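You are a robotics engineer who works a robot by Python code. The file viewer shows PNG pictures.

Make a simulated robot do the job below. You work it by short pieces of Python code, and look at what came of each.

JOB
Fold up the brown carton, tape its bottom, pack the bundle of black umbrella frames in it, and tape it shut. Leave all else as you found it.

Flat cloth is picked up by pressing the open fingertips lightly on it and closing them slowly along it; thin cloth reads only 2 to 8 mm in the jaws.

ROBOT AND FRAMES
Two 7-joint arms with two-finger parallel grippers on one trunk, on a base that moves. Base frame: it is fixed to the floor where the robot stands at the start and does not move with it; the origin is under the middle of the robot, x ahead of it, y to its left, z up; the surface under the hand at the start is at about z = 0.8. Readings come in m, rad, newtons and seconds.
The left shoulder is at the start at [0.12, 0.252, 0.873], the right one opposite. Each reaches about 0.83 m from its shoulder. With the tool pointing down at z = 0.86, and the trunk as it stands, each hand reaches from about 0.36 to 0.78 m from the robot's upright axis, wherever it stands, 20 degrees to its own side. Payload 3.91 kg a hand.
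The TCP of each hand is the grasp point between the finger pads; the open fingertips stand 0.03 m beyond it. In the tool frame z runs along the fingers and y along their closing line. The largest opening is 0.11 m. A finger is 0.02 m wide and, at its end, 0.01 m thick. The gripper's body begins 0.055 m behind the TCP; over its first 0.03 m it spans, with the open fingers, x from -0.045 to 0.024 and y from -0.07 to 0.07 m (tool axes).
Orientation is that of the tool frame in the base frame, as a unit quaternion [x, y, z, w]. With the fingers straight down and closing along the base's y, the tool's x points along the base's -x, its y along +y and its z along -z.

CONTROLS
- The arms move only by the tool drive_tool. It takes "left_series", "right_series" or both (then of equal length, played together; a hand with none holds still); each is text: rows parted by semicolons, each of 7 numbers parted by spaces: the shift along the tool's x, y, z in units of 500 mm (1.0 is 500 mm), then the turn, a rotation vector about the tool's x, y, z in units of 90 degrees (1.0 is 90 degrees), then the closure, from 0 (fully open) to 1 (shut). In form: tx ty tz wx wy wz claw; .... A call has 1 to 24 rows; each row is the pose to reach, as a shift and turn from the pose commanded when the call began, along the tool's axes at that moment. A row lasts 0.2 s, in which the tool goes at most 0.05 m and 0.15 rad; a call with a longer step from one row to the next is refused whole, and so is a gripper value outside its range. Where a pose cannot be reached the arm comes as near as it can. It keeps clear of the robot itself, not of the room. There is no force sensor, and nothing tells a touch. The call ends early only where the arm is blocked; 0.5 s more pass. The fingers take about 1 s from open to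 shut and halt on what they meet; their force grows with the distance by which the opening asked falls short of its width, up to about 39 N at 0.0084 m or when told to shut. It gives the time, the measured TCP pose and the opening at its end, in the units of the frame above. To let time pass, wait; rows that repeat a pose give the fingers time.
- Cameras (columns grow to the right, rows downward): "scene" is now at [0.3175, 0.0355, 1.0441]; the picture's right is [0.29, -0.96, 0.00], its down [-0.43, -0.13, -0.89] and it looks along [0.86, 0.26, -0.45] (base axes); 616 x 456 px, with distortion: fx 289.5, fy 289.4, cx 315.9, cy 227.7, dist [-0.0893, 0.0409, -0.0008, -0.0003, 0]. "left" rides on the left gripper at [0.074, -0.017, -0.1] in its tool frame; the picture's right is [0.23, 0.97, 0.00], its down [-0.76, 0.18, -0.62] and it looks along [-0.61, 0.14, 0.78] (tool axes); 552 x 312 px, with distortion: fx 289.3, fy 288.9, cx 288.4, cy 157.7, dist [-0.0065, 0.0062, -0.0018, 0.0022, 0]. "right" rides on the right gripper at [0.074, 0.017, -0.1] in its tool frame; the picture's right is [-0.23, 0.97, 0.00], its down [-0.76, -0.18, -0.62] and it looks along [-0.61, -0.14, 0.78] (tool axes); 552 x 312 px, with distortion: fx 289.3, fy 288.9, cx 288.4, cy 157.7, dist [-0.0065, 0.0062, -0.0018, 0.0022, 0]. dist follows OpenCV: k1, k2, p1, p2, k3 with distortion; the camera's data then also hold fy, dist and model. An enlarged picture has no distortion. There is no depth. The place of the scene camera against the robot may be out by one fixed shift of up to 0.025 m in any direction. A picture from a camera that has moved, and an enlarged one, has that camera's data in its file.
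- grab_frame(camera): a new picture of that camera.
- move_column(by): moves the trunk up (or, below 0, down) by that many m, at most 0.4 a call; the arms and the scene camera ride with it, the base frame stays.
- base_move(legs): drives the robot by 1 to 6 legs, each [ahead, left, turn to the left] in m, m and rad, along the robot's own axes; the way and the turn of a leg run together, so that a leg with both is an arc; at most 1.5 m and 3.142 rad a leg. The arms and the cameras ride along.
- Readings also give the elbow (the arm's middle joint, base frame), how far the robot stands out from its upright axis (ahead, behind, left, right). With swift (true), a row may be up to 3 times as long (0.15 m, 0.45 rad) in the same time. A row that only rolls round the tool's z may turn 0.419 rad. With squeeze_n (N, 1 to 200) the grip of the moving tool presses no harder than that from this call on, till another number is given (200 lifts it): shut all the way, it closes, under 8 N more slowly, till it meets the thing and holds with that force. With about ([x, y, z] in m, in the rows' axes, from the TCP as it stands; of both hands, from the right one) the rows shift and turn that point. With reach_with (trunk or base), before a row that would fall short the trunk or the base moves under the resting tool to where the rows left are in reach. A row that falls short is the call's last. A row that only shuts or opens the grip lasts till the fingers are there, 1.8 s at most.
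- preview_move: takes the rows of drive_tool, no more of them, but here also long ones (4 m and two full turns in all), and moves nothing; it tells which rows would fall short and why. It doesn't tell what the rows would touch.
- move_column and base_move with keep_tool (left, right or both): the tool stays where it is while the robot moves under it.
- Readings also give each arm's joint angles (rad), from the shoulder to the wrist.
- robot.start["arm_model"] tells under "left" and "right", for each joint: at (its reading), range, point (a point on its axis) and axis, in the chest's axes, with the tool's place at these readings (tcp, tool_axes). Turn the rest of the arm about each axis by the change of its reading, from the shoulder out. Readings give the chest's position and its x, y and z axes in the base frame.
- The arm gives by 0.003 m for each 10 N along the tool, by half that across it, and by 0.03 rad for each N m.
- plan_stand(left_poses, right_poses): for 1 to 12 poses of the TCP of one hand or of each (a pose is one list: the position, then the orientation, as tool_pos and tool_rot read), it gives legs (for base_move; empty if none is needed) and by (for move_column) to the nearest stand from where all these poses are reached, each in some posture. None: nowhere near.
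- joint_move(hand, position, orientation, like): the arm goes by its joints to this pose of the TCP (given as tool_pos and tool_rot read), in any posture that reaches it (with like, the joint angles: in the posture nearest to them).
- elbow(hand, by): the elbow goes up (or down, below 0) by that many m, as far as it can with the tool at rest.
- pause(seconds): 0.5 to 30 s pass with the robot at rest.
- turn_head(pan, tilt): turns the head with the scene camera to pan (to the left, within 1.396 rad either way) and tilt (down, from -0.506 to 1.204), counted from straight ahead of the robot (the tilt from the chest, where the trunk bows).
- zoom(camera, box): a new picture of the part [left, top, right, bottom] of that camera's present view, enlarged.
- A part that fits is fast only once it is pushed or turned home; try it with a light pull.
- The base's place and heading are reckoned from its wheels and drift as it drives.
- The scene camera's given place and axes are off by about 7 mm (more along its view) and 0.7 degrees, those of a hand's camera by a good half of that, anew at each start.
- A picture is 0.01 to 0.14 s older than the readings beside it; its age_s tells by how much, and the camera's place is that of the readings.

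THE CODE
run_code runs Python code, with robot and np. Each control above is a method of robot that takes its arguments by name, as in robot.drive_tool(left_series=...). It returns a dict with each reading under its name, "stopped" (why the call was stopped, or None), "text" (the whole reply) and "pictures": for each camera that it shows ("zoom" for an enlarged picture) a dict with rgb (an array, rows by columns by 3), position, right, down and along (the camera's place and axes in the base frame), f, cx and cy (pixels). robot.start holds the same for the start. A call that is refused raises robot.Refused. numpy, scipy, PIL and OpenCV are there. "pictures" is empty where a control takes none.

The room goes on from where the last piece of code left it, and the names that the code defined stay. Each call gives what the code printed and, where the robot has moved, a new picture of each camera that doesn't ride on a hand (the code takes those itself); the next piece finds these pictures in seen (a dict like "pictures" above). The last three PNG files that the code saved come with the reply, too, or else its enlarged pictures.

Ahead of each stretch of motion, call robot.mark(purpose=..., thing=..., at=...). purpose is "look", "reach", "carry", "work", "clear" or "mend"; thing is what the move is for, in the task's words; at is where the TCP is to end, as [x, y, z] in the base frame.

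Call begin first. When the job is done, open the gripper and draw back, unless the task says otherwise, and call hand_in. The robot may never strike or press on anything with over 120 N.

Request:
begin()

```text
The code runs in /workdir/runs/start0.
time_s: 0.0
left_tool_pos: [0.4006, 0.3846, 1.0414]
left_tool_rot: [0.0, 1.0, -0.001, 0.0]
left_gripper_width: 0.1098
left_joint angles: [0.709, 2.241, 0.658, 1.672, 2.372, -1.965, 0.518]
left_elbow: [0.152, 0.5019, 1.0947]
right_tool_pos: [0.5095, -0.0832, 1.0104]
right_tool_rot: [0.0, 1.0, -0.001, 0.001]
right_gripper_width: 0.1101
right_joint angles: [2.897, 0.318, -1.386, 1.356, -1.063, 2.011, -1.934]
right_elbow: [0.3927, -0.3283, 1.0588]
trunk travel left (down, up): [-0.139, 0.376]
robot x, y, heading: [0.0024, -0.0004, -0.001]
stands out: [0.557, 0.323, 0.581, 0.4]
chest position: [0.1044, 0.0007, 0.8865]
chest axes: [[0.7355, 0.0, -0.6775], [0.0, 1.0, 0.0], [0.6775, 0.0, 0.7355]]
head pan, tilt: [0.297, 0.464]
at 0 s; pictures: scene
```

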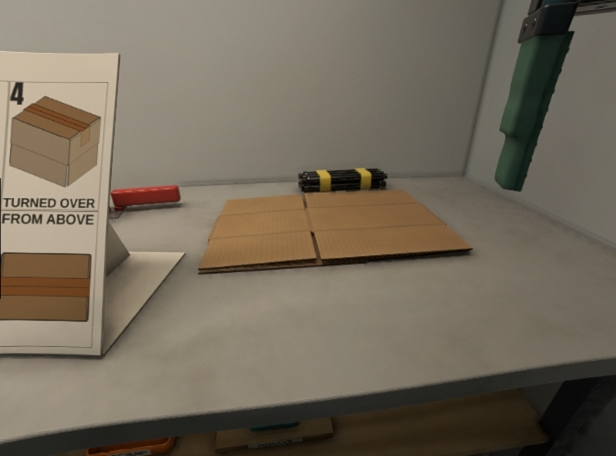

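```python
import numpy as np, cv2
from PIL import Image
print(robot.start.keys())
print(robot.start['arm_model'])
p=robot.start['pictures']['scene']
print({k:v for k,v in p.items() if k!='rgb'})
for c in ['left','right']:
    r=robot.grab_frame(camera=c)
    pp=r['pictures'][c]
    print({k:v for k,v in pp.items() if k!='rgb'})
    Image.fromarray(pp['rgb']).resize((1104,624),Image.LANCZOS).save(f'{c}.png')
```

```text
dict_keys(['stopped', 'text', 'time_s', 'left_tool_pos', 'left_tool_rot', 'left_gripper_width', 'left_joint angles', 'left_elbow', 'right_tool_pos', 'right_tool_rot', 'right_gripper_width', 'right_joint angles', 'right_elbow', 'trunk travel left (down, up)', 'robot x, y, heading', 'stands out', 'chest position', 'chest axes', 'head pan, tilt', 'pictures', 'arm_model'])
{'left': {'at': [0.70913, 2.24065, 0.65781, 1.67115, 2.3726, -1.96576, 0.51836], 'range': [[-1.15192, 2.96706], [-0.40143, 2.56563], [-2.56563, 2.56563], [0.03491, 2.51327], [-2.86234, 2.86234], [-2.00713, 2.00713], [-3.00197, 3.00197]], 'point': [[0.02, 0.182, 0.0], [0.02, 0.252, 0.0], [-0.0204, 0.3303, 0.047], [-0.1059, 0.5015, 0.1832], [-0.0849, 0.4789, 0.2812], [-0.0164, 0.3836, 0.4541], [0.0209, 0.3835, 0.4137]], 'axis': [[0.0, -1.0, 0.0], [0.759, 0.0, 0.6511], [0.4042, -0.7839, -0.4712], [0.868, 0.4913, -0.0727], [-0.3275, 0.4563, -0.8274], [-0.3641, -0.869, -0.3351], [-0.6787, 0.0012, 0.7344]], 'slides': [False, False, False, False, False, False, False], 'tcp': [0.1125, 0.3834, 0.3145], 'tool_axes': [[-0.7344, -0.0007, -0.6787], [0.0003, 1.0, -0.0014], [0.6787, -0.0012, -0.7344]]}, 'right': {'at': [2.8969, 0.31695, -1.38597, 1.35682, -1.06238, 2.00992, -1.93295], 'range': [[-1.15192, 2.96706], [-0.40143, 2.56563], [-2.56563, 2.56563], [0.03491, 2.51327], [-2.86234, 2.86234], [-2.00713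, 2.00713], [-3.00197, 3.00197]], 'point': [[0.02, -0.182, 0.0], [0.02, -0.252, 0.0], [0.043, -0.2831, 0.092], [0.0935, -0.3277, 0.3171], [0.0957, -0.2596, 0.394], [0.0847, -0.0828, 0.5047], [0.122, -0.0828, 0.4643]], 'axis': [[0.0, -1.0, 0.0], [0.9702, 0.0, -0.2423], [0.2302, -0.3117, 0.9219], [-0.9676, -0.1745, 0.1826], [-0.0527, 0.8465, 0.5298], [-0.6868, 0.3544, -0.6346], [0.6786, -0.0003, -0.7345]], 'slides': [False, False, False, False, False, False, False], 'tcp': [0.2136, -0.0828, 0.3651], 'tool_axes': [[-0.7345, 0.0001, -0.6786], [0.0002, 1.0, -0.0002], [0.6786, -0.0003, -0.7345]]}}
{'position': array([0.3175, 0.0355, 1.0441]), 'right': array([ 0.2922, -0.9564,  0.    ]), 'down': array([-0.4278, -0.1307, -0.8944]), 'along': array([ 0.8553,  0.2614, -0.4473]), 'f': 289.5, 'cx': 315.9, 'cy': 227.7, 'fy': 289.4, 'dist': array([-0.0893,  0.0409, -0.0008, -0.0003,  0.    ]), 'model': 'radial', 'age_s': 0.03}
{'position': array([0.3284, 0.3676, 1.1424]), 'right': array([-0.227 ,  0.9739, -0.0014]), 'down': array([0.7607, 0.1781, 0.6241]), 'along': array([ 0.6081,  0.1407, -0.7813]), 'f': 289.3, 'cx': 288.4, 'cy': 157.7, 'fy': 288.9, 'dist': array([-0.0065,  0.0062, -0.0018,  0.0022,  0.    ]), 'model': 'radial', 'age_s': 0.03}
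{'position': array([ 0.4358, -0.0642,  1.1101]), 'right': array([0.2257, 0.9742, 0.0011]), 'down': array([ 0.7602, -0.1768,  0.6251]), 'along': array([ 0.6092, -0.1403, -0.7805]), 'f': 289.3, 'cx': 288.4, 'cy': 157.7, 'fy': 288.9, 'dist': array([-0.0065,  0.0062, -0.0018,  0.0022,  0.    ]), 'model': 'radial', 'age_s': 0.043}
at 0 s; pictures: left.png, right.png
```

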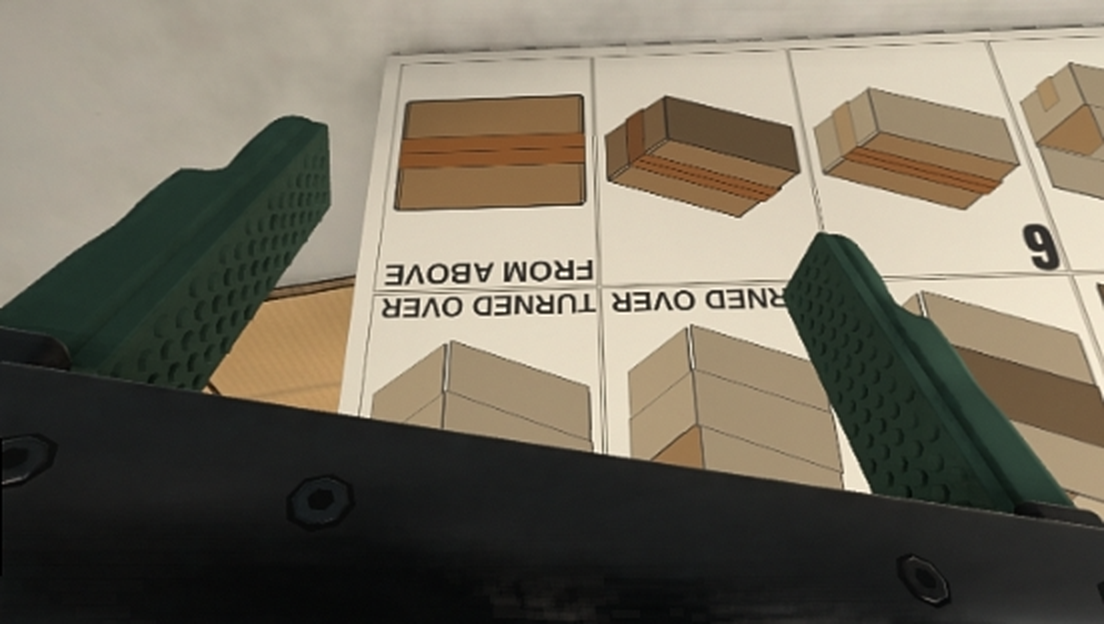

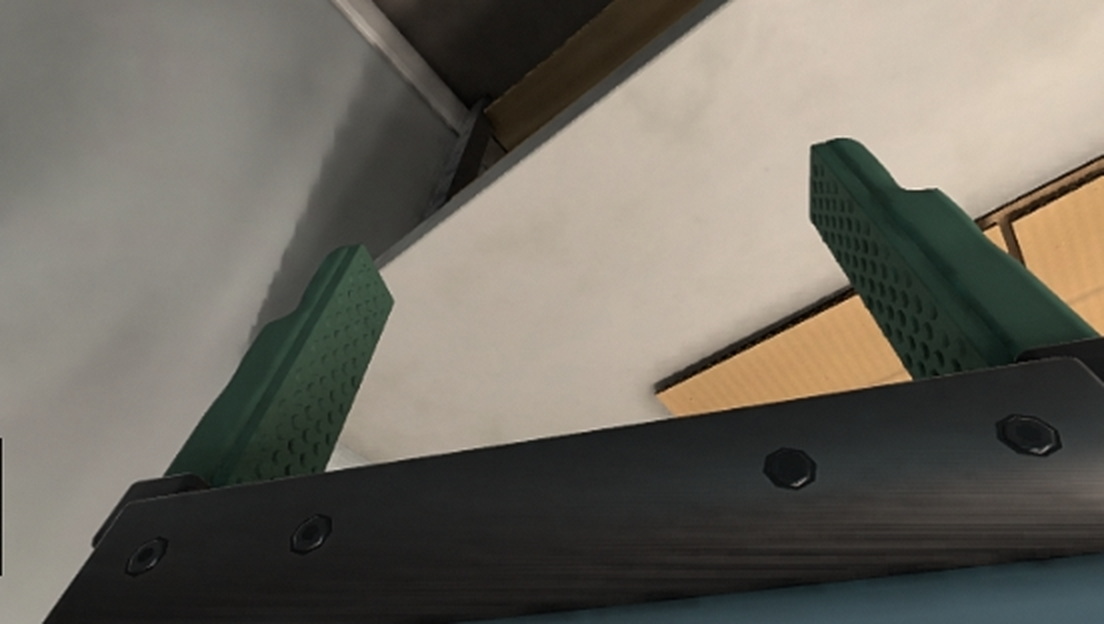

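```python
robot.mark(purpose="look", thing="instruction card and tape", at=[0.4006,0.3846,1.0414])
r=robot.turn_head(pan=1.0, tilt=0.45)
print(r['text'])
r=robot.grab_frame(camera='scene')
p=r['pictures']['scene']; print({k:v for k,v in p.items() if k!='rgb'})
Image.fromarray(p['rgb']).resize((1232,912),Image.LANCZOS).save('s.png')
```

```text
time_s: 1.5
left_tool_pos: [0.4006, 0.3846, 1.0414]
left_tool_rot: [0.0, 1.0, -0.001, 0.0]
left_gripper_width: 0.1098
left_joint angles: [0.709, 2.241, 0.658, 1.672, 2.372, -1.965, 0.518]
left_elbow: [0.152, 0.5019, 1.0947]
right_tool_pos: [0.5095, -0.0832, 1.0104]
right_tool_rot: [0.0, 1.0, -0.001, 0.001]
right_gripper_width: 0.1101
right_joint angles: [2.897, 0.318, -1.386, 1.356, -1.063, 2.011, -1.934]
right_elbow: [0.3927, -0.3283, 1.0588]
trunk travel left (down, up): [-0.139, 0.376]
robot x, y, heading: [0.0024, -0.0004, -0.001]
stands out: [0.557, 0.323, 0.581, 0.4]
chest position: [0.1044, 0.0007, 0.8865]
chest axes: [[0.7355, 0.0, -0.6775], [0.0, 1.0, 0.0], [0.6775, 0.0, 0.7355]]
head pan, tilt: [1.0, 0.452]
{'position': array([0.2673, 0.1024, 1.0455]), 'right': array([ 0.8413, -0.5406,  0.    ]), 'down': array([-0.2359, -0.3671, -0.8998]), 'along': array([ 0.4864,  0.757 , -0.4363]), 'f': 289.5, 'cx': 315.9, 'cy': 227.7, 'fy': 289.4, 'dist': array([-0.0893,  0.0409, -0.0008, -0.0003,  0.    ]), 'model': 'radial', 'age_s': 0.034}
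at 1 s; pictures: scene, s.png
```

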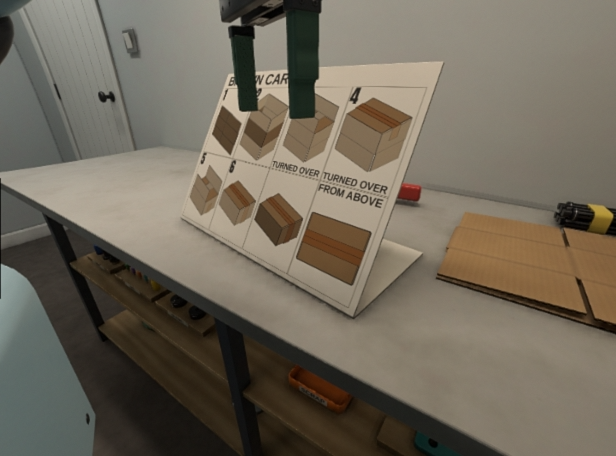

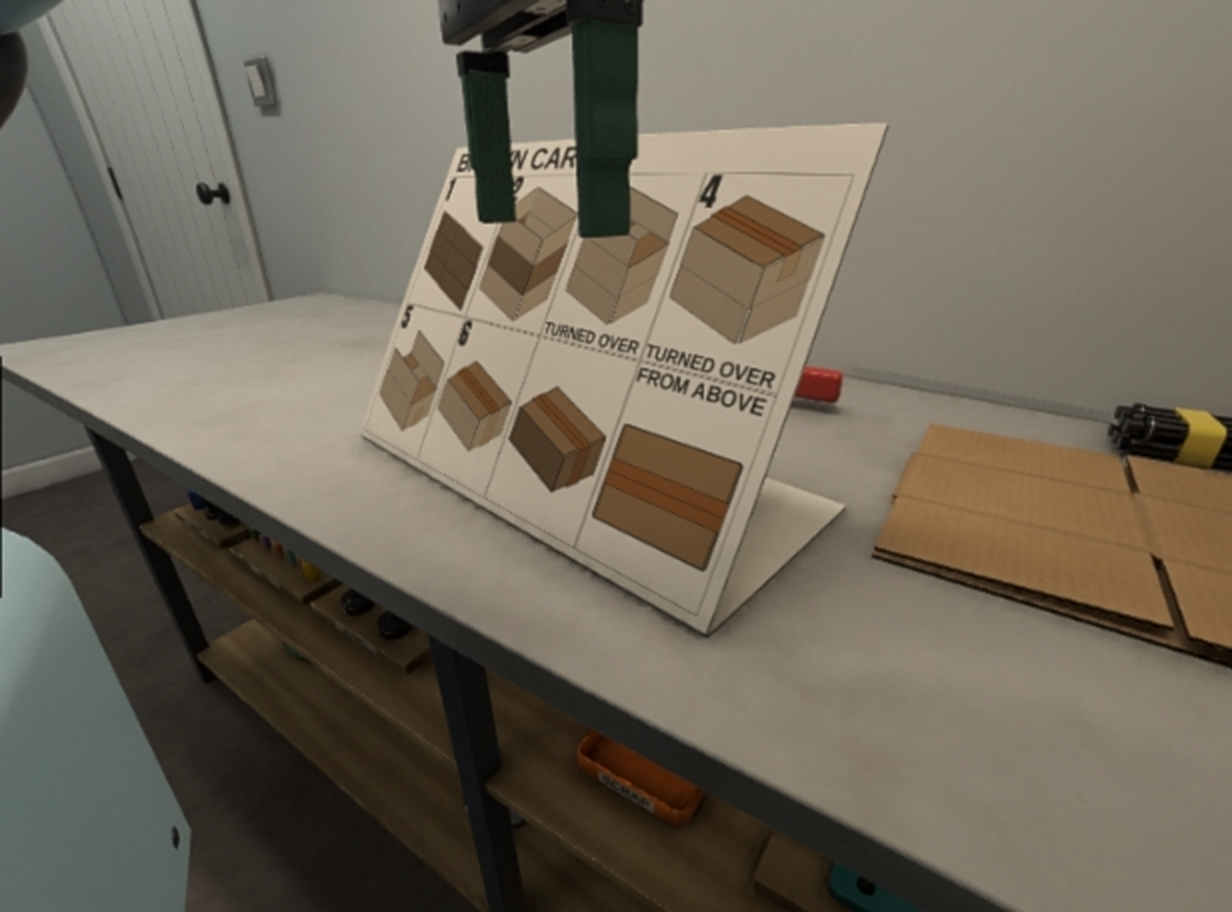

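```python
S1=p
def zoom(box,name,cam='scene'):
    r=robot.zoom(camera=cam,box=box)
    z=r['pictures']['zoom']
    Image.fromarray(z['rgb']).save(name)
    return z
z=zoom([175,55,330,200],'z1.png'); print(z['rgb'].shape,{k:v for k,v in z.items() if k!='rgb'})
z=zoom([290,55,450,200],'z2.png')
z=zoom([175,150,400,320],'z3.png')
```

```text
(456, 616, 3) {'position': array([0.2673, 0.1024, 1.0455]), 'right': array([ 0.8413, -0.5406,  0.    ]), 'down': array([-0.2359, -0.3671, -0.8998]), 'along': array([ 0.4864,  0.757 , -0.4363]), 'f': 867.9, 'cx': 505.9, 'cy': 538.7, 'age_s': 0.034}
at 1 s; pictures: z1.png, z2.png, z3.png
```

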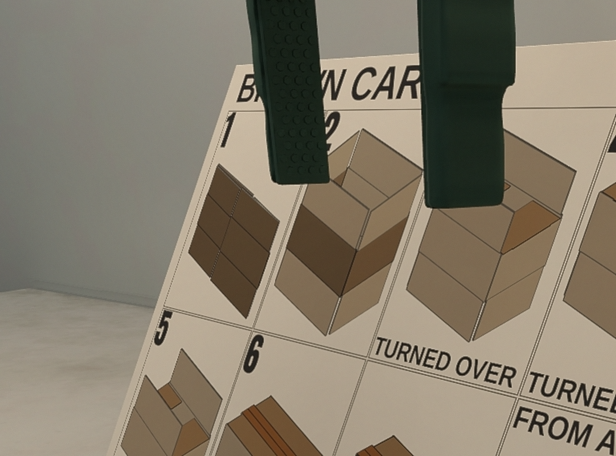

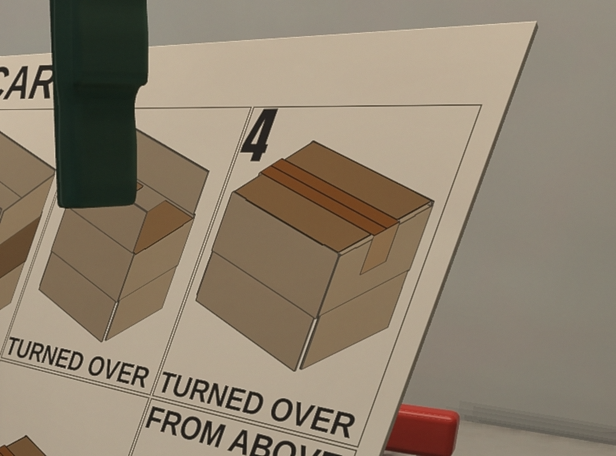

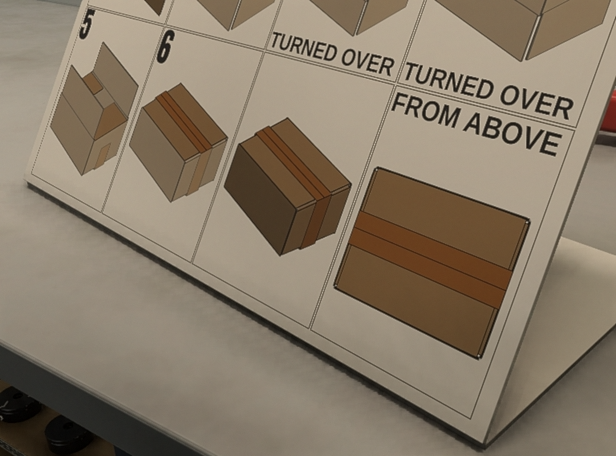

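```python
open('lib.py','w').write('''
import numpy as np, cv2
from PIL import Image, ImageDraw
from scipy.spatial.transform import Rotation as Rot
def ray(p,u,v):
    f=p['f']; fy=p.get('fy',f) or f
    if p.get('dist') is not None:
        K=np.array([[f,0,p['cx']],[0,fy,p['cy']],[0,0,1]])
        xy=cv2.undistortPointsIter(np.array([[[u,v]]],float),K,np.array(p['dist'],float),None,None,(cv2.TERM_CRITERIA_COUNT|cv2.TERM_CRITERIA_EPS,50,1e-9))[0,0]
    else:
        xy=[(u-p['cx'])/f,(v-p['cy'])/fy]
    d=xy[0]*np.array(p['right'])+xy[1]*np.array(p['down'])+np.array(p['along'])
    return np.array(p['position']),d/np.linalg.norm(d)
def onz(p,u,v,z=0.8):
    o,d=ray(p,u,v); return o+d*(z-o[2])/d[2]
def onplane(p,u,v,p0,n):
    o,d=ray(p,u,v); n=np.array(n); return o+d*np.dot(np.array(p0)-o,n)/np.dot(d,n)
def proj(p,X):
    X=np.atleast_2d(np.array(X,float))-np.array(p['position'])
    c=np.stack([X@np.array(p['right']),X@np.array(p['down']),X@np.array(p['along'])],1)
    x=c[:,0]/c[:,2]; y=c[:,1]/c[:,2]
    f=p['f']; fy=p.get('fy',f) or f
    if p.get('dist') is not None:
        k1,k2,p1,p2,k3=p['dist']; r2=x*x+y*y; k=1+k1*r2+k2*r2*r2+k3*r2**3
        x,y=x*k+2*p1*x*y+p2*(r2+2*x*x), y*k+p1*(r2+2*y*y)+2*p2*x*y
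    return np.stack([f*x+p['cx'],fy*y+p['cy']],1)
def tri(obs):
    A=np.zeros((3,3)); b=np.zeros(3); rs=[]
    for p,u,v in obs:
        o,d=ray(p,u,v); M=np.eye(3)-np.outer(d,d); A+=M; b+=M@o; rs.append((o,M))
    X=np.linalg.solve(A,b)
    return X,[round(float(np.linalg.norm(M@(X-o))),4) for o,M in rs]
def save(p,name,s=2):
    im=Image.fromarray(p['rgb']); im.resize((int(im.width*s),int(im.height*s)),Image.LANCZOS).save(name)
''')
exec(open('lib.py').read())
np.set_printoptions(precision=4,suppress=True)
S0=robot.start['pictures']['scene']
for n,uv in dict(cFL=(198,272),cFR=(472,251),cBR=(405,191),cBL=(229,200),slotF=(319,263),slotB=(303,194),bundL=(302,192),bundR=(386,189),edge1=(20,445),edge2=(300,405),edge3=(600,373),corner=(466,177),backL=(130,186),rightE=(615,250),cardFR=(102,357),cardBR=(184,253),red=(180,203)).items():
    print(n,onz(S0,*uv))
for n,uv in dict(cardFL=(181,218),cardFR=(353,317),cardBR=(422,254),e1=(0,182),e2=(500,452),back=(160,147),back2=(540,207),cFL=(437,277),cBL=(466,213)).items():
    print(n,onz(S1,*uv))
```

```text
cFL [0.5954 0.3005 0.8   ]
cFR [ 0.777  -0.0947  0.8   ]
cBR [1.0514 0.0215 0.8   ]
cBL [0.8639 0.4164 0.8   ]
slotF [0.6711 0.1386 0.8   ]
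slotB [0.9523 0.2627 0.8   ]
bundL [0.9654 0.27   0.8   ]
bundR [1.0522 0.0697 0.8   ]
edge1 [0.3631 0.2854 0.8   ]
edge2 [0.4545 0.0916 0.8   ]
edge3 [ 0.5644 -0.1751  0.8   ]
corner [ 1.2423 -0.1545  0.8   ]
backL [0.8802 0.7457 0.8   ]
rightE [ 0.8509 -0.3343  0.8   ]
cardFR [0.4382 0.3004 0.8   ]
cardBR [0.6332 0.3566 0.8   ]
red [0.8145 0.5175 0.8   ]
cardFL [0.325  0.7231 0.8   ]
cardFR [0.446  0.2985 0.8   ]
cardBR [0.6347 0.3495 0.8   ]
e1 [-0.1039  1.3238  0.8   ]
e2 [0.447  0.1223 0.8   ]
back [0.3885 1.6998 0.8   ]
back2 [1.0533 0.3332 0.8   ]
cFL [0.6003 0.2943 0.8   ]
cBL [0.8624 0.4106 0.8   ]
at 1 s; pictures: none, as the robot has not moved
```

```python
robot.mark(purpose="look", thing="tape dispenser behind the card, and the carton", at=[0.4006,0.3846,1.34])
r=robot.move_column(by=0.3)
print(r['text'])
r=robot.turn_head(pan=0.5, tilt=0.7)
print(r['text'])
r=robot.grab_frame(camera='scene')
S2=r['pictures']['scene']; print({k:v for k,v in S2.items() if k!='rgb'})
save(S2,'s.png')
```

```text
time_s: 5.6
left_tool_pos: [0.3998, 0.3837, 1.341]
left_tool_rot: [0.0, 1.0, -0.001, 0.0]
left_gripper_width: 0.1098
left_joint angles: [0.208, 2.389, 0.588, 1.482, 2.382, -1.855, 0.365]
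left_elbow: [0.1261, 0.4698, 1.424]
right_tool_pos: [0.5096, -0.0817, 1.3097]
right_tool_rot: [0.0, 1.0, -0.001, 0.0]
right_gripper_width: 0.1101
right_joint angles: [2.524, 0.206, -1.471, 1.049, -1.166, 2.012, -2.178]
right_elbow: [0.3321, -0.2888, 1.3536]
trunk travel left (down, up): [-0.439, 0.076]
robot x, y, heading: [0.0025, -0.0004, -0.001]
stands out: [0.561, 0.28, 0.545, 0.362]
chest position: [0.0336, -0.0008, 1.1846]
chest axes: [[0.9243, 0.0, -0.3816], [0.0, 1.0, 0.0], [0.3816, 0.0, 0.9243]]
head pan, tilt: [1.0, 0.452]
time_s: 7.0
left_tool_pos: [0.4, 0.3837, 1.3415]
left_tool_rot: [0.0, 1.0, -0.001, 0.001]
left_gripper_width: 0.1098
left_joint angles: [0.206, 2.389, 0.588, 1.48, 2.382, -1.855, 0.363]
left_elbow: [0.1261, 0.4698, 1.424]
right_tool_pos: [0.5084, -0.0817, 1.3111]
right_tool_rot: [0.0, 1.0, -0.001, 0.001]
right_gripper_width: 0.1101
right_joint angles: [2.525, 0.206, -1.471, 1.049, -1.166, 2.012, -2.176]
right_elbow: [0.3321, -0.2886, 1.3567]
trunk travel left (down, up): [-0.439, 0.076]
robot x, y, heading: [0.0024, -0.0004, -0.001]
stands out: [0.561, 0.28, 0.545, 0.363]
chest position: [0.0335, -0.0008, 1.1847]
chest axes: [[0.9244, 0.0, -0.3815], [0.0, 1.0, 0.0], [0.3815, 0.0, 0.9244]]
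head pan, tilt: [0.499, 0.702]
{'position': array([0.19  , 0.0529, 1.3432]), 'right': array([ 0.4791, -0.8778,  0.    ]), 'down': array([-0.5664, -0.3092, -0.764 ]), 'along': array([ 0.6706,  0.366 , -0.6453]), 'f': 289.5, 'cx': 315.9, 'cy': 227.7, 'fy': 289.4, 'dist': array([-0.0893,  0.0409, -0.0008, -0.0003,  0.    ]), 'model': 'radial', 'age_s': 0.03}
at 7 s; pictures: scene, s.png
```

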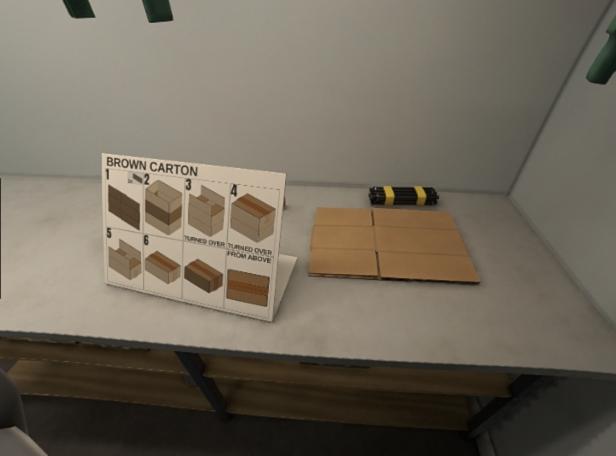

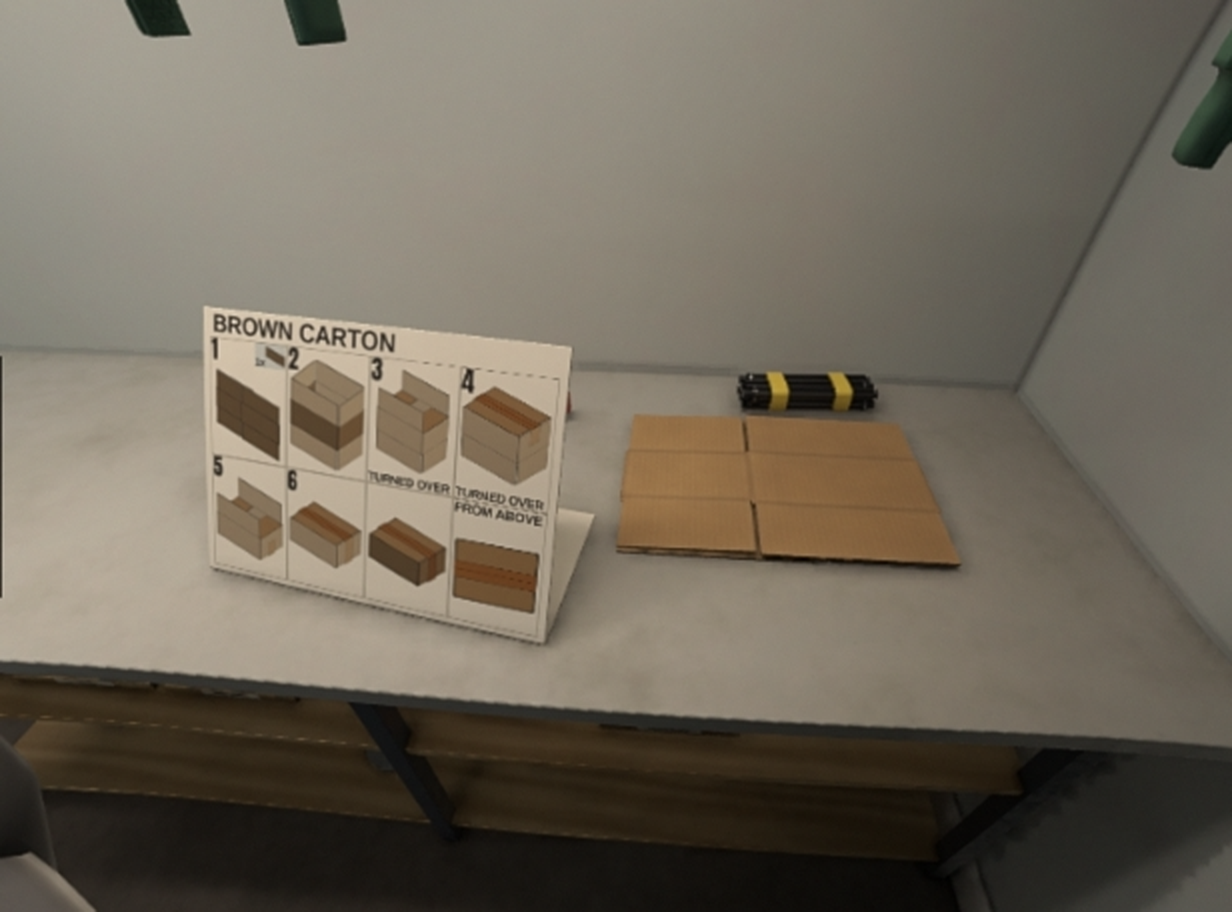

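```python
zA=zoom([98,150,198,240],'z1.png')
zB=zoom([185,160,290,255],'z2.png')
zC=zoom([100,225,280,322],'z3.png')
```

```text
at 7 s; pictures: z1.png, z2.png, z3.png
```

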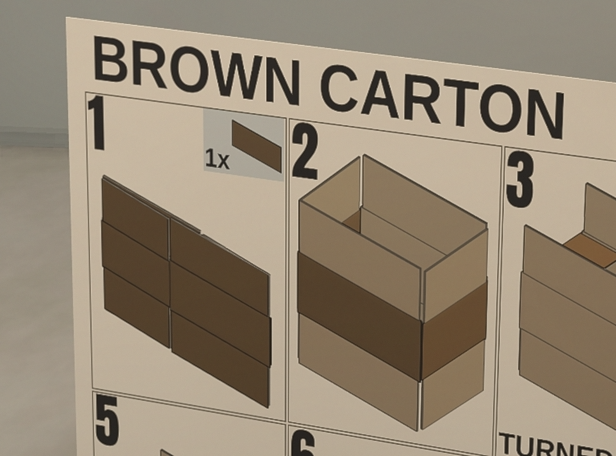

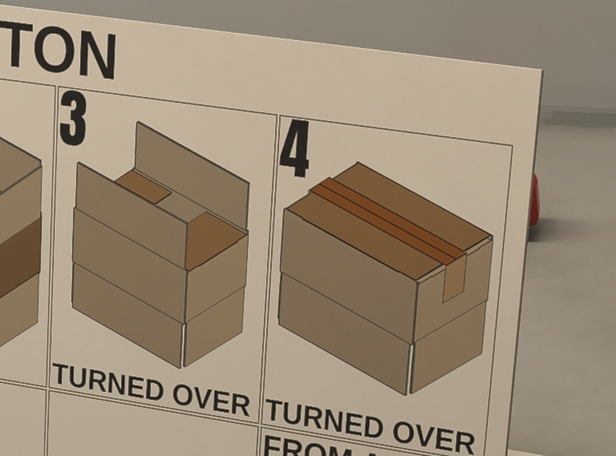

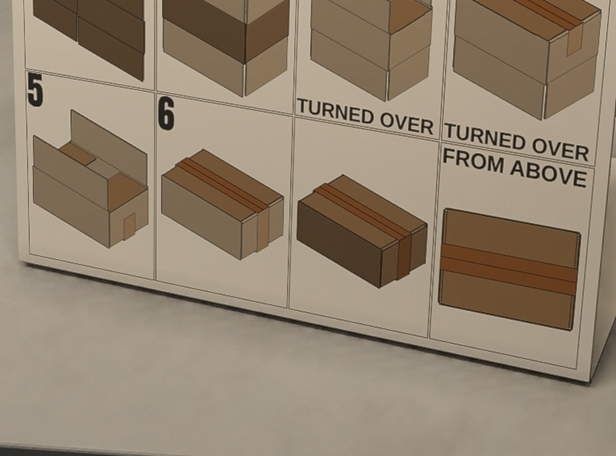

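```python
zD=zoom([300,195,400,290],'z1.png')
zE=zoom([390,195,490,290],'z2.png')
zF=zoom([360,170,450,220],'z3.png')
```

```text
at 7 s; pictures: z1.png, z2.png, z3.png
```

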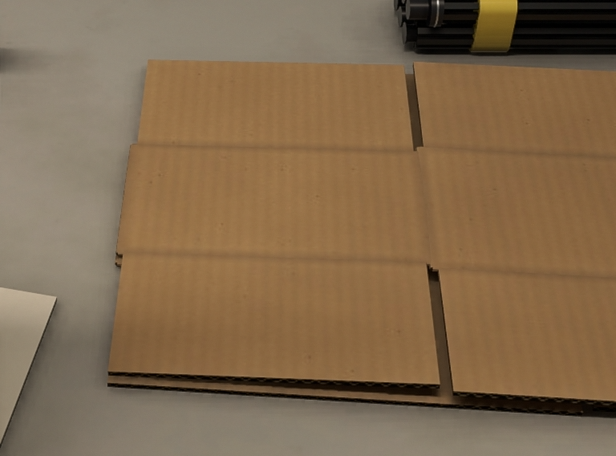

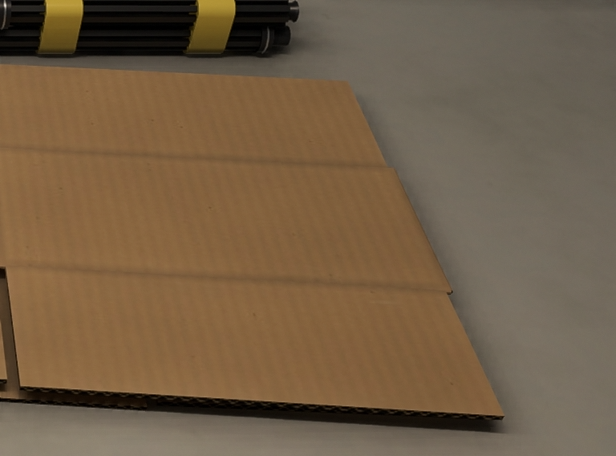

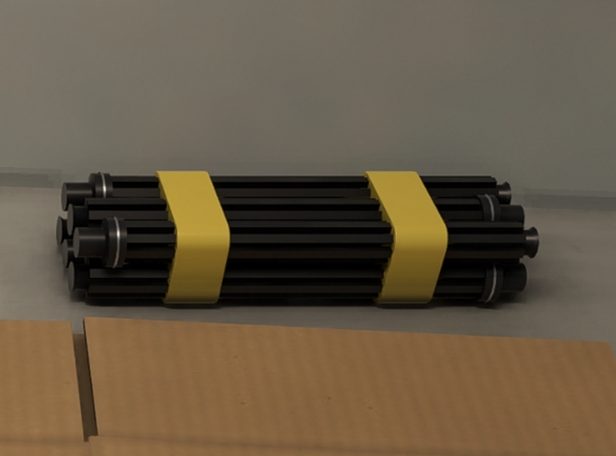

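```python
print('cardFR',tri([(S0,102,357),(S1,353.5,317),(S2,272,321.5)]))
print('cardBR',tri([(S0,184.5,253),(S1,422.5,254.5),(S2,297,257)]))
print('cardTR',tri([(S0,119,54),(S1,443,62),(S2,286,173.5)]))
print('cardTL',tri([(S1,229,74.5),(S2,102.5,153)]))
print('cardFL',tri([(S1,181,218),(S2,106,285)]))
print('corner',tri([(S0,466,177),(S2,508,194)]))
print('cFR',tri([(S0,472,249),(zE,503,416)]))
print('cFL',tri([(S0,198,269),(zD,108,373)]))
print('cBL',tri([(S0,229,200),(zD,149,60)]))
print('cBR',tri([(S0,405,190.5),(zE,348,82)]))
print('slotF',tri([(S0,317,260),(zD,439,384)]))
e=[onz(S2,*uv) for uv in [(5,331),(150,343),(300,354),(450,364),(610,373)]]
print(np.array(e)); e=np.array(e); k=np.polyfit(e[:,1],e[:,0],1); print(k,np.degrees(np.arctan(-k[0])))
```

```text
cardFR (array([0.4338, 0.2876, 0.8133]), [0.0021, 0.0026, 0.0014])
cardBR (array([0.619 , 0.3403, 0.8106]), [0.001, 0.0023, 0.0014])
cardTR (array([0.5776, 0.3267, 1.0761]), [0.0005, 0.0006, 0.0005])
cardTL (array([0.4671, 0.736 , 1.0754]), [0.0005, 0.0005])
cardFL (array([0.3197, 0.6916, 0.8119]), [0.0025, 0.0025])
corner (array([ 1.2273, -0.1464,  0.8046]), [0.005, 0.005])
cFR (array([ 0.7428, -0.0837,  0.8217]), [0.0005, 0.0005])
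cFL (array([0.5808, 0.2862, 0.8174]), [0.0006, 0.0006])
cBL (array([0.8295, 0.3955, 0.8138]), [0.0026, 0.0026])
cBR (array([0.9927, 0.0253, 0.8207]), [0.0025, 0.0025])
slotF (array([0.6558, 0.1382, 0.8146]), [0.001, 0.001])
[[ 0.1433  0.7738  0.8   ]
 [ 0.2757  0.4822  0.8   ]
 [ 0.4064  0.2061  0.8   ]
 [ 0.523  -0.0569  0.8   ]
 [ 0.6472 -0.3265  0.8   ]]
[-0.4581  0.4979] 24.611819090898578
at 7 s; pictures: none, as the robot has not moved
```

```python
robot.mark(purpose="look", thing="room between the base and the bench", at=[0.4,0.3837,1.3415])
r=robot.turn_head(pan=-0.1, tilt=1.15)
r=robot.grab_frame(camera='scene')
S3=r['pictures']['scene']; print({k:v for k,v in S3.items() if k!='rgb'})
save(S3,'s.png')
r=robot.grab_frame(camera='left'); L0=r['pictures']['left']; save(L0,'left.png')
```

```text
{'position': array([ 0.1662, -0.0072,  1.3014]), 'right': array([-0.0983, -0.9952,  0.    ]), 'down': array([-0.9079,  0.0897, -0.4095]), 'along': array([ 0.4075, -0.0403, -0.9123]), 'f': 289.5, 'cx': 315.9, 'cy': 227.7, 'fy': 289.4, 'dist': array([-0.0893,  0.0409, -0.0008, -0.0003,  0.    ]), 'model': 'radial', 'age_s': 0.031}
at 8 s; pictures: scene, s.png, left.png
```

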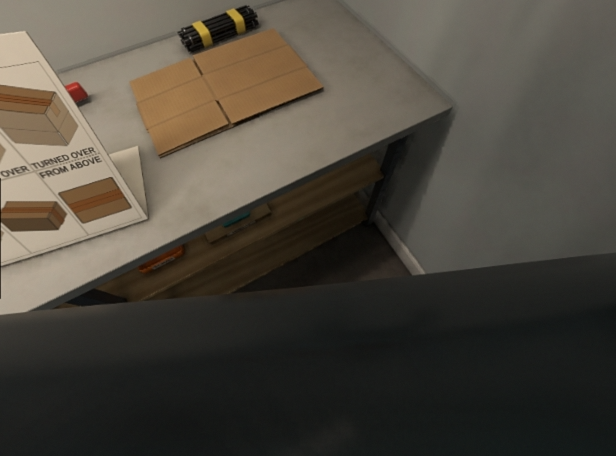

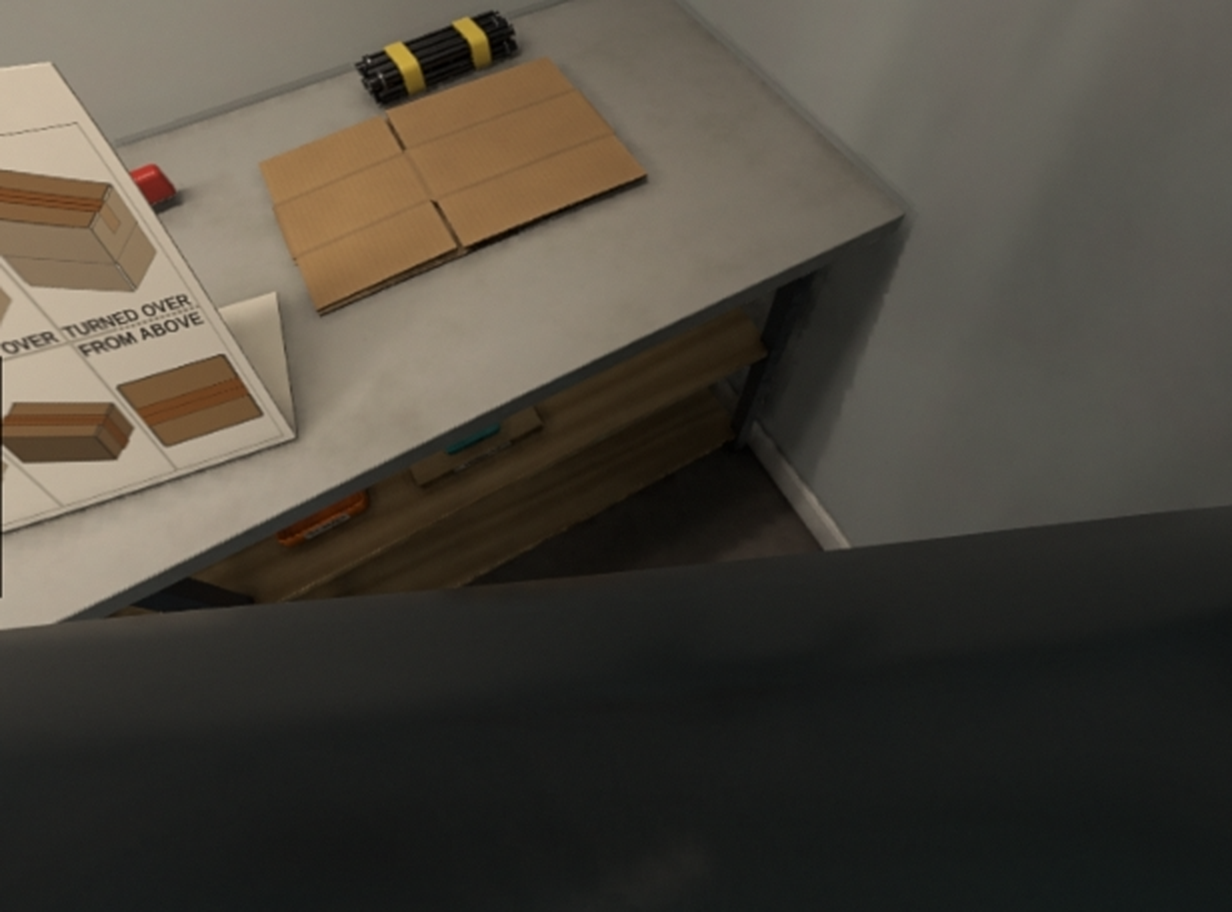

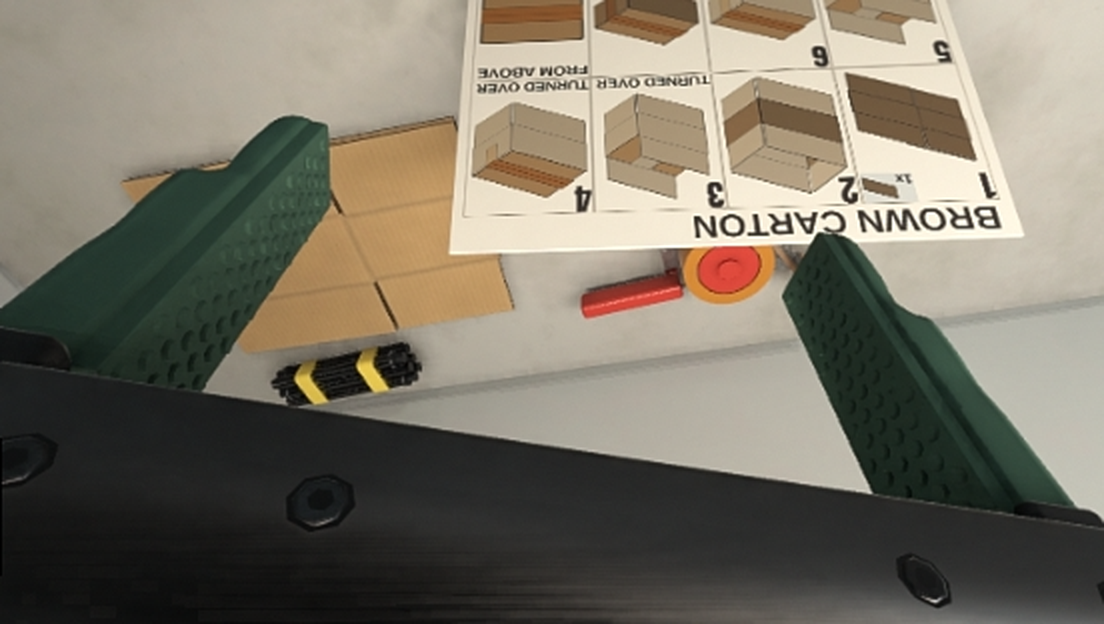

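```python
TH=np.radians(24.6); U=np.array([np.cos(TH),np.sin(TH),0]); V=np.array([-np.sin(TH),np.cos(TH),0]); Z=np.array([0,0,1.])
RT=np.stack([U,V,Z],1)
def tb(X): return np.array(X)@RT
print('leg',tb(onz(S3,371,224,0)),tb(onz(S2,226,420,0)),tb(onz(S2,470,436,0)))
print('floor vis',onz(S3,240,292,0),onz(S3,400,277,0))
print('wall',tb(onz(S3,413,274,0)),tb(onz(S3,452,107,0.81)))
zG=zoom([280,100,420,180],'z1.png','left')
for uv in [(291,152),(340,143),(364,133),(395,132)]: print(tb(onz(L0,*uv,0.85)))
```

```text
leg [ 0.5321 -0.6168  0.    ] [0.5311 0.3631 0.    ] [ 0.5393 -0.6227  0.    ]
floor vis [0.4637 0.3083 0.    ] [ 0.4606 -0.4269  0.    ]
wall [ 0.2212 -0.6412  0.    ] [ 0.4472 -0.6246  0.81  ]
[0.898  0.1123 0.85  ]
[0.8943 0.2389 0.85  ]
[0.8756 0.2993 0.85  ]
[0.8877 0.3735 0.85  ]
at 8 s; pictures: z1.png
```

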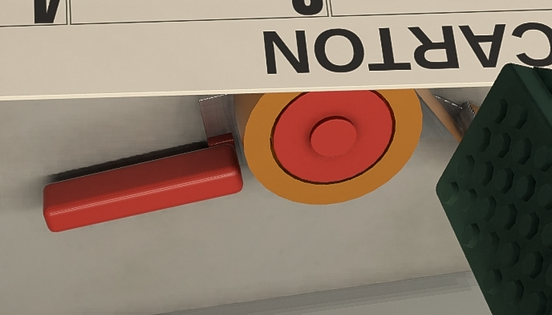

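```python
def leg_to(r,u,v,head):
    x,y,h=r['robot x, y, heading']
    P=RT@np.array([u,v,0]); d=P[:2]-[x,y]
    c,s=np.cos(h),np.sin(h); d=np.array([c*d[0]+s*d[1],-s*d[0]+c*d[1]])
    th=head-h
    if abs(th)<1e-4: return [float(d[0]),float(d[1]),0.0]
    M=np.array([[np.sin(th)/th,-(1-np.cos(th))/th],[(1-np.cos(th))/th,np.sin(th)/th]])
    a=np.linalg.solve(M,d); return [float(a[0]),float(a[1]),float(th)]
r=robot.grab_frame(camera='scene')
print(r.keys())
st={'robot x, y, heading':[0.0024,-0.0004,-0.001]}
lg=leg_to(st,0.11,-0.15,TH); print(lg)
robot.mark(purpose="reach", thing="brown carton", at=list(RT@np.array([0.62,-0.23,1.31])))
r=robot.base_move(legs=[lg]); print(r['text'])
r=robot.turn_head(pan=0.05, tilt=0.8)
ST=r
r=robot.grab_frame(camera='scene')
S4=r['pictures']['scene']; print({k:v for k,v in S4.items() if k!='rgb'})
save(S4,'s.png')
r=robot.grab_frame(camera='left'); L1=r['pictures']['left']; save(L1,'left.png')
r=robot.grab_frame(camera='right'); R1=r['pictures']['right']; save(R1,'right.png')
```

```text
dict_keys(['stopped', 'text', 'taken', 'pictures'])
[0.13829569277117312, -0.12310054160439068, 0.4303509959906051]
time_s: 10.7
left_tool_pos: [0.3669, 0.4241, 1.342]
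left_tool_rot: [-0.209, 0.978, 0.0, 0.003]
left_gripper_width: 0.1098
left_joint angles: [0.208, 2.389, 0.588, 1.48, 2.382, -1.855, 0.365]
left_elbow: [0.0818, 0.3905, 1.4245]
right_tool_pos: [0.6574, 0.0428, 1.31]
right_tool_rot: [-0.209, 0.978, 0.0, 0.001]
right_gripper_width: 0.1101
right_joint angles: [2.527, 0.206, -1.471, 1.047, -1.166, 2.012, -2.178]
right_elbow: [0.5809, -0.2202, 1.358]
trunk travel left (down, up): [-0.438, 0.077]
robot x, y, heading: [0.1608, -0.0901, 0.424]
stands out: [0.561, 0.28, 0.545, 0.362]
chest position: [0.19, -0.0757, 1.186]
chest axes: [[0.8437, 0.3779, -0.3812], [-0.4088, 0.9126, -0.0001], [0.3478, 0.1559, 0.9245]]
head pan, tilt: [-0.099, 1.148]
{'position': array([ 0.3369, -0.0042,  1.3326]), 'right': array([ 0.4554, -0.8903,  0.    ]), 'down': array([-0.6385, -0.3266, -0.6969]), 'along': array([ 0.6205,  0.3174, -0.7172]), 'f': 289.5, 'cx': 315.9, 'cy': 227.7, 'fy': 289.4, 'dist': array([-0.0893,  0.0409, -0.0008, -0.0003,  0.    ]), 'model': 'radial', 'age_s': 0.028}
at 12 s; pictures: scene, s.png, left.png, right.png
```

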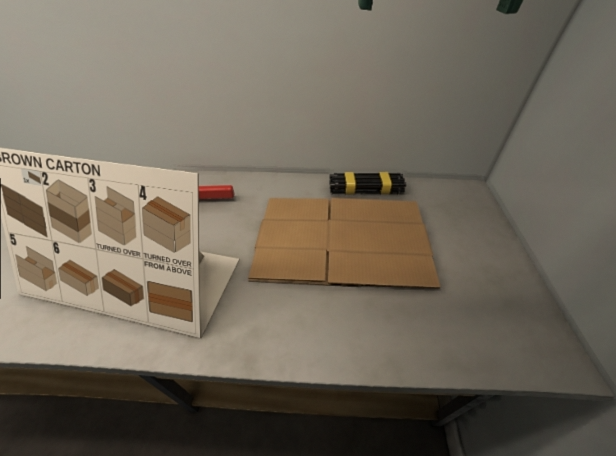

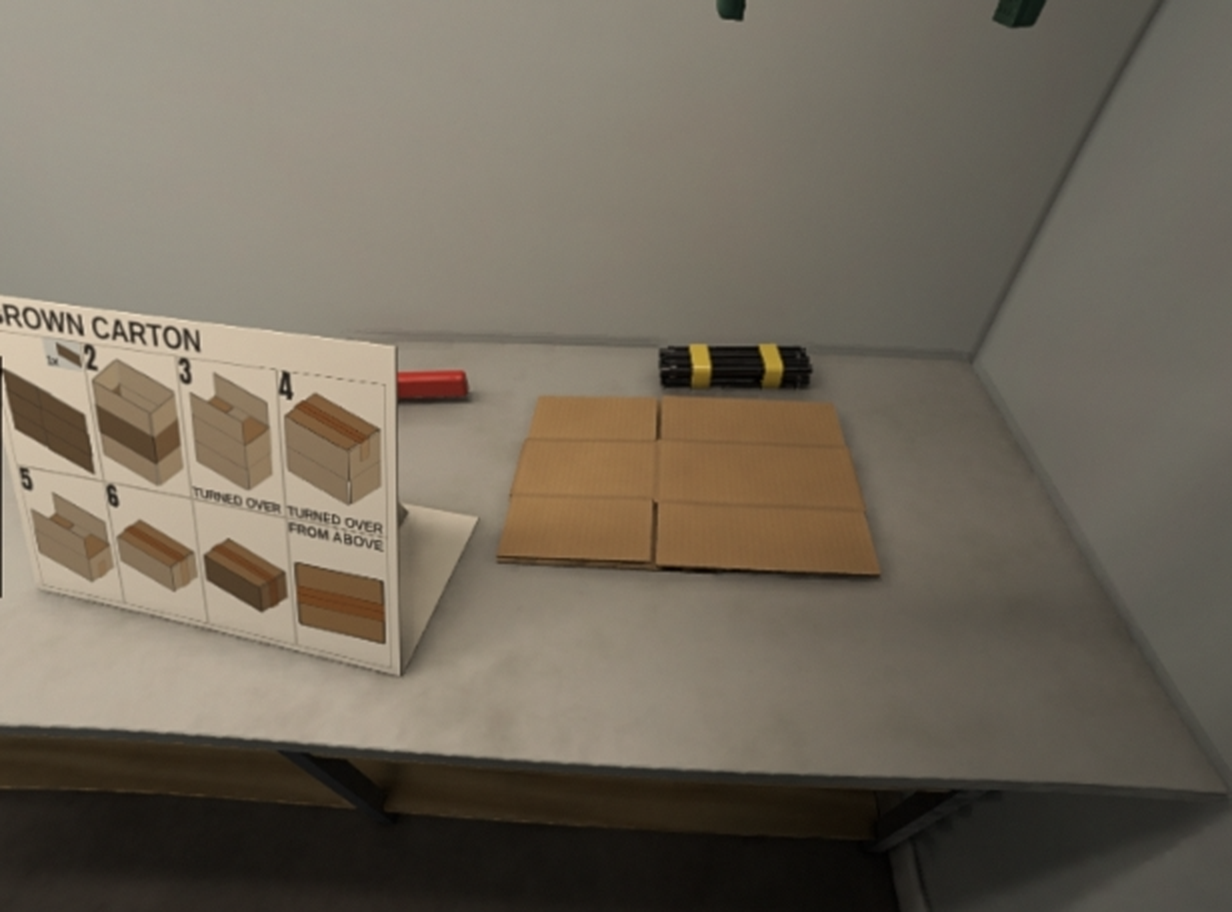

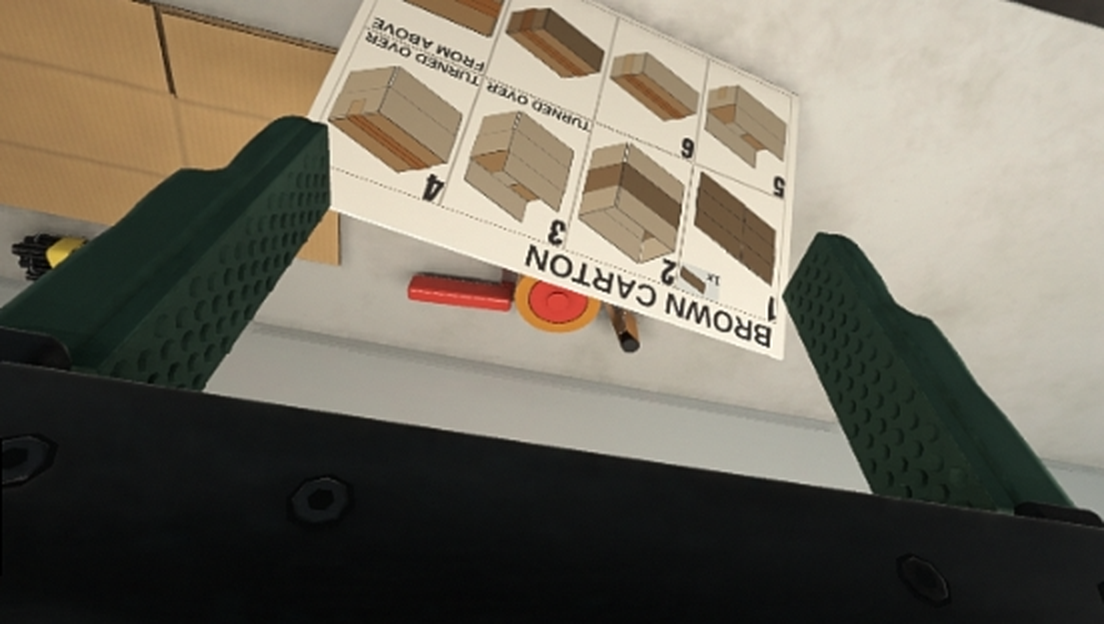

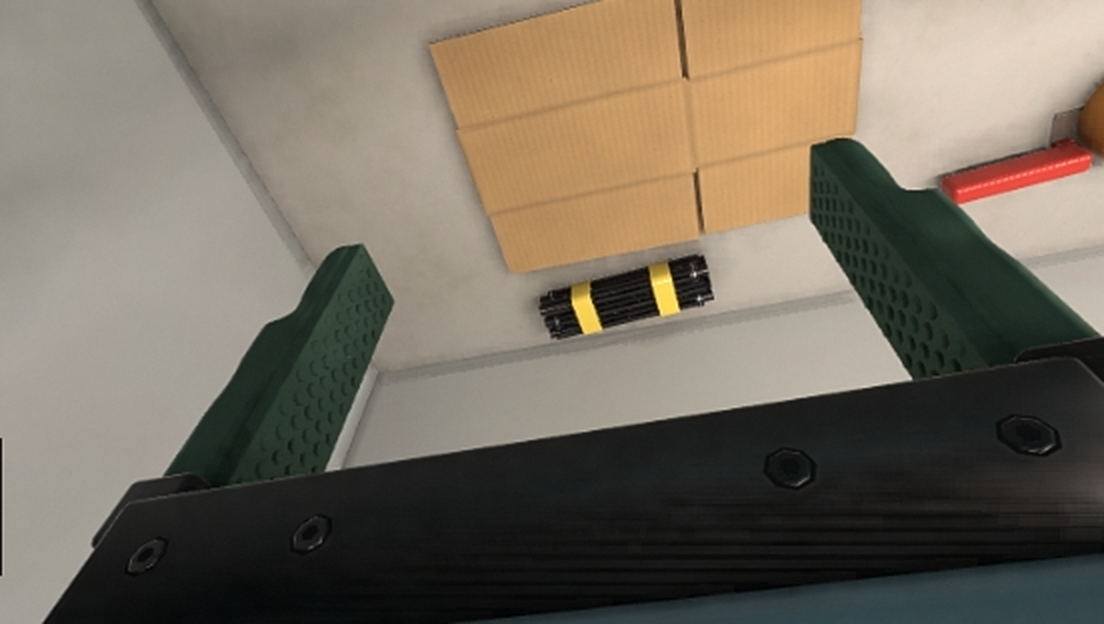

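```python
zH=zoom([245,120,335,180],'z1.png','left')
zI=zoom([465,30,552,110],'z2.png','right')
r=robot.preview_move(right_series="0 0 0.3 0 0 0 0; 0 0 0.6 0 0 0 0; -0.6 0 0.8 0 0 0 0")
print(r)
```

```text
{'stopped': None, 'text': 'right hand would fall short: row 3 (row 3: the arm is stretched; short by 0.146 m and 0.0 rad; no clear posture reaches the last pose from here; it does with the base 0.2 m ahead and 0.0 to the left; with reach_with the robot looks for a place from which the rows are in reach)', 'right hand would fall short': 'row 3 (row 3: the arm is stretched; short by 0.146 m and 0.0 rad; no clear posture reaches the last pose from here; it does with the base 0.2 m ahead and 0.0 to the left; with reach_with the robot looks for a place from which the rows are in reach)', 'pictures': {}}
at 12 s; pictures: scene, z1.png, z2.png
```

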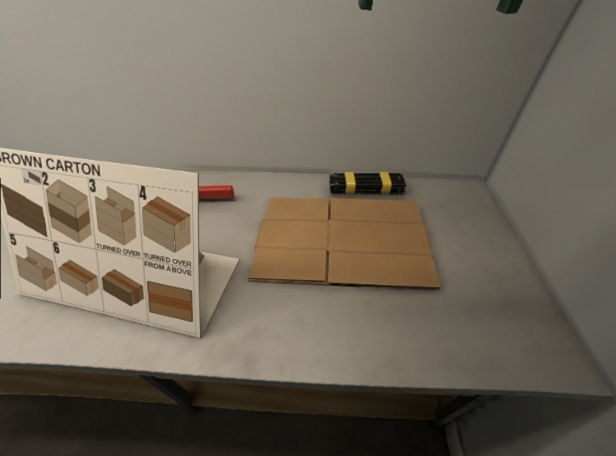

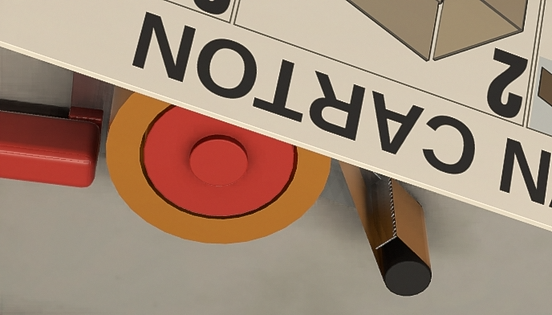

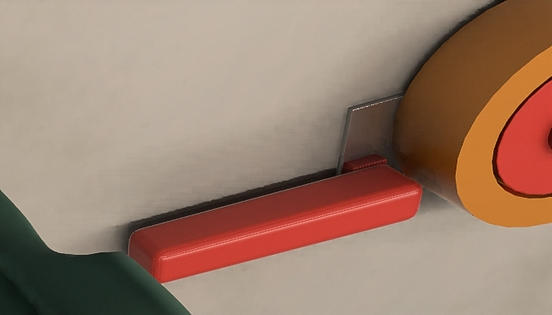

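```python
zs1=zoom([240,190,345,295],'z1.png'); zs2=zoom([345,190,450,295],'z2.png')
zr1=zoom([205,0,445,175],'z3.png','right')
e=np.array([tb(onz(S4,*uv,0.805)) for uv in [(5,364),(150,372),(300,381),(450,389),(608,395)]]); print(e)
```

```text
[[ 0.451   0.4202  0.805 ]
 [ 0.45    0.1543  0.805 ]
 [ 0.4514 -0.1106  0.805 ]
 [ 0.4464 -0.3649  0.805 ]
 [ 0.4472 -0.6273  0.805 ]]
at 12 s; pictures: z1.png, z2.png, z3.png
```

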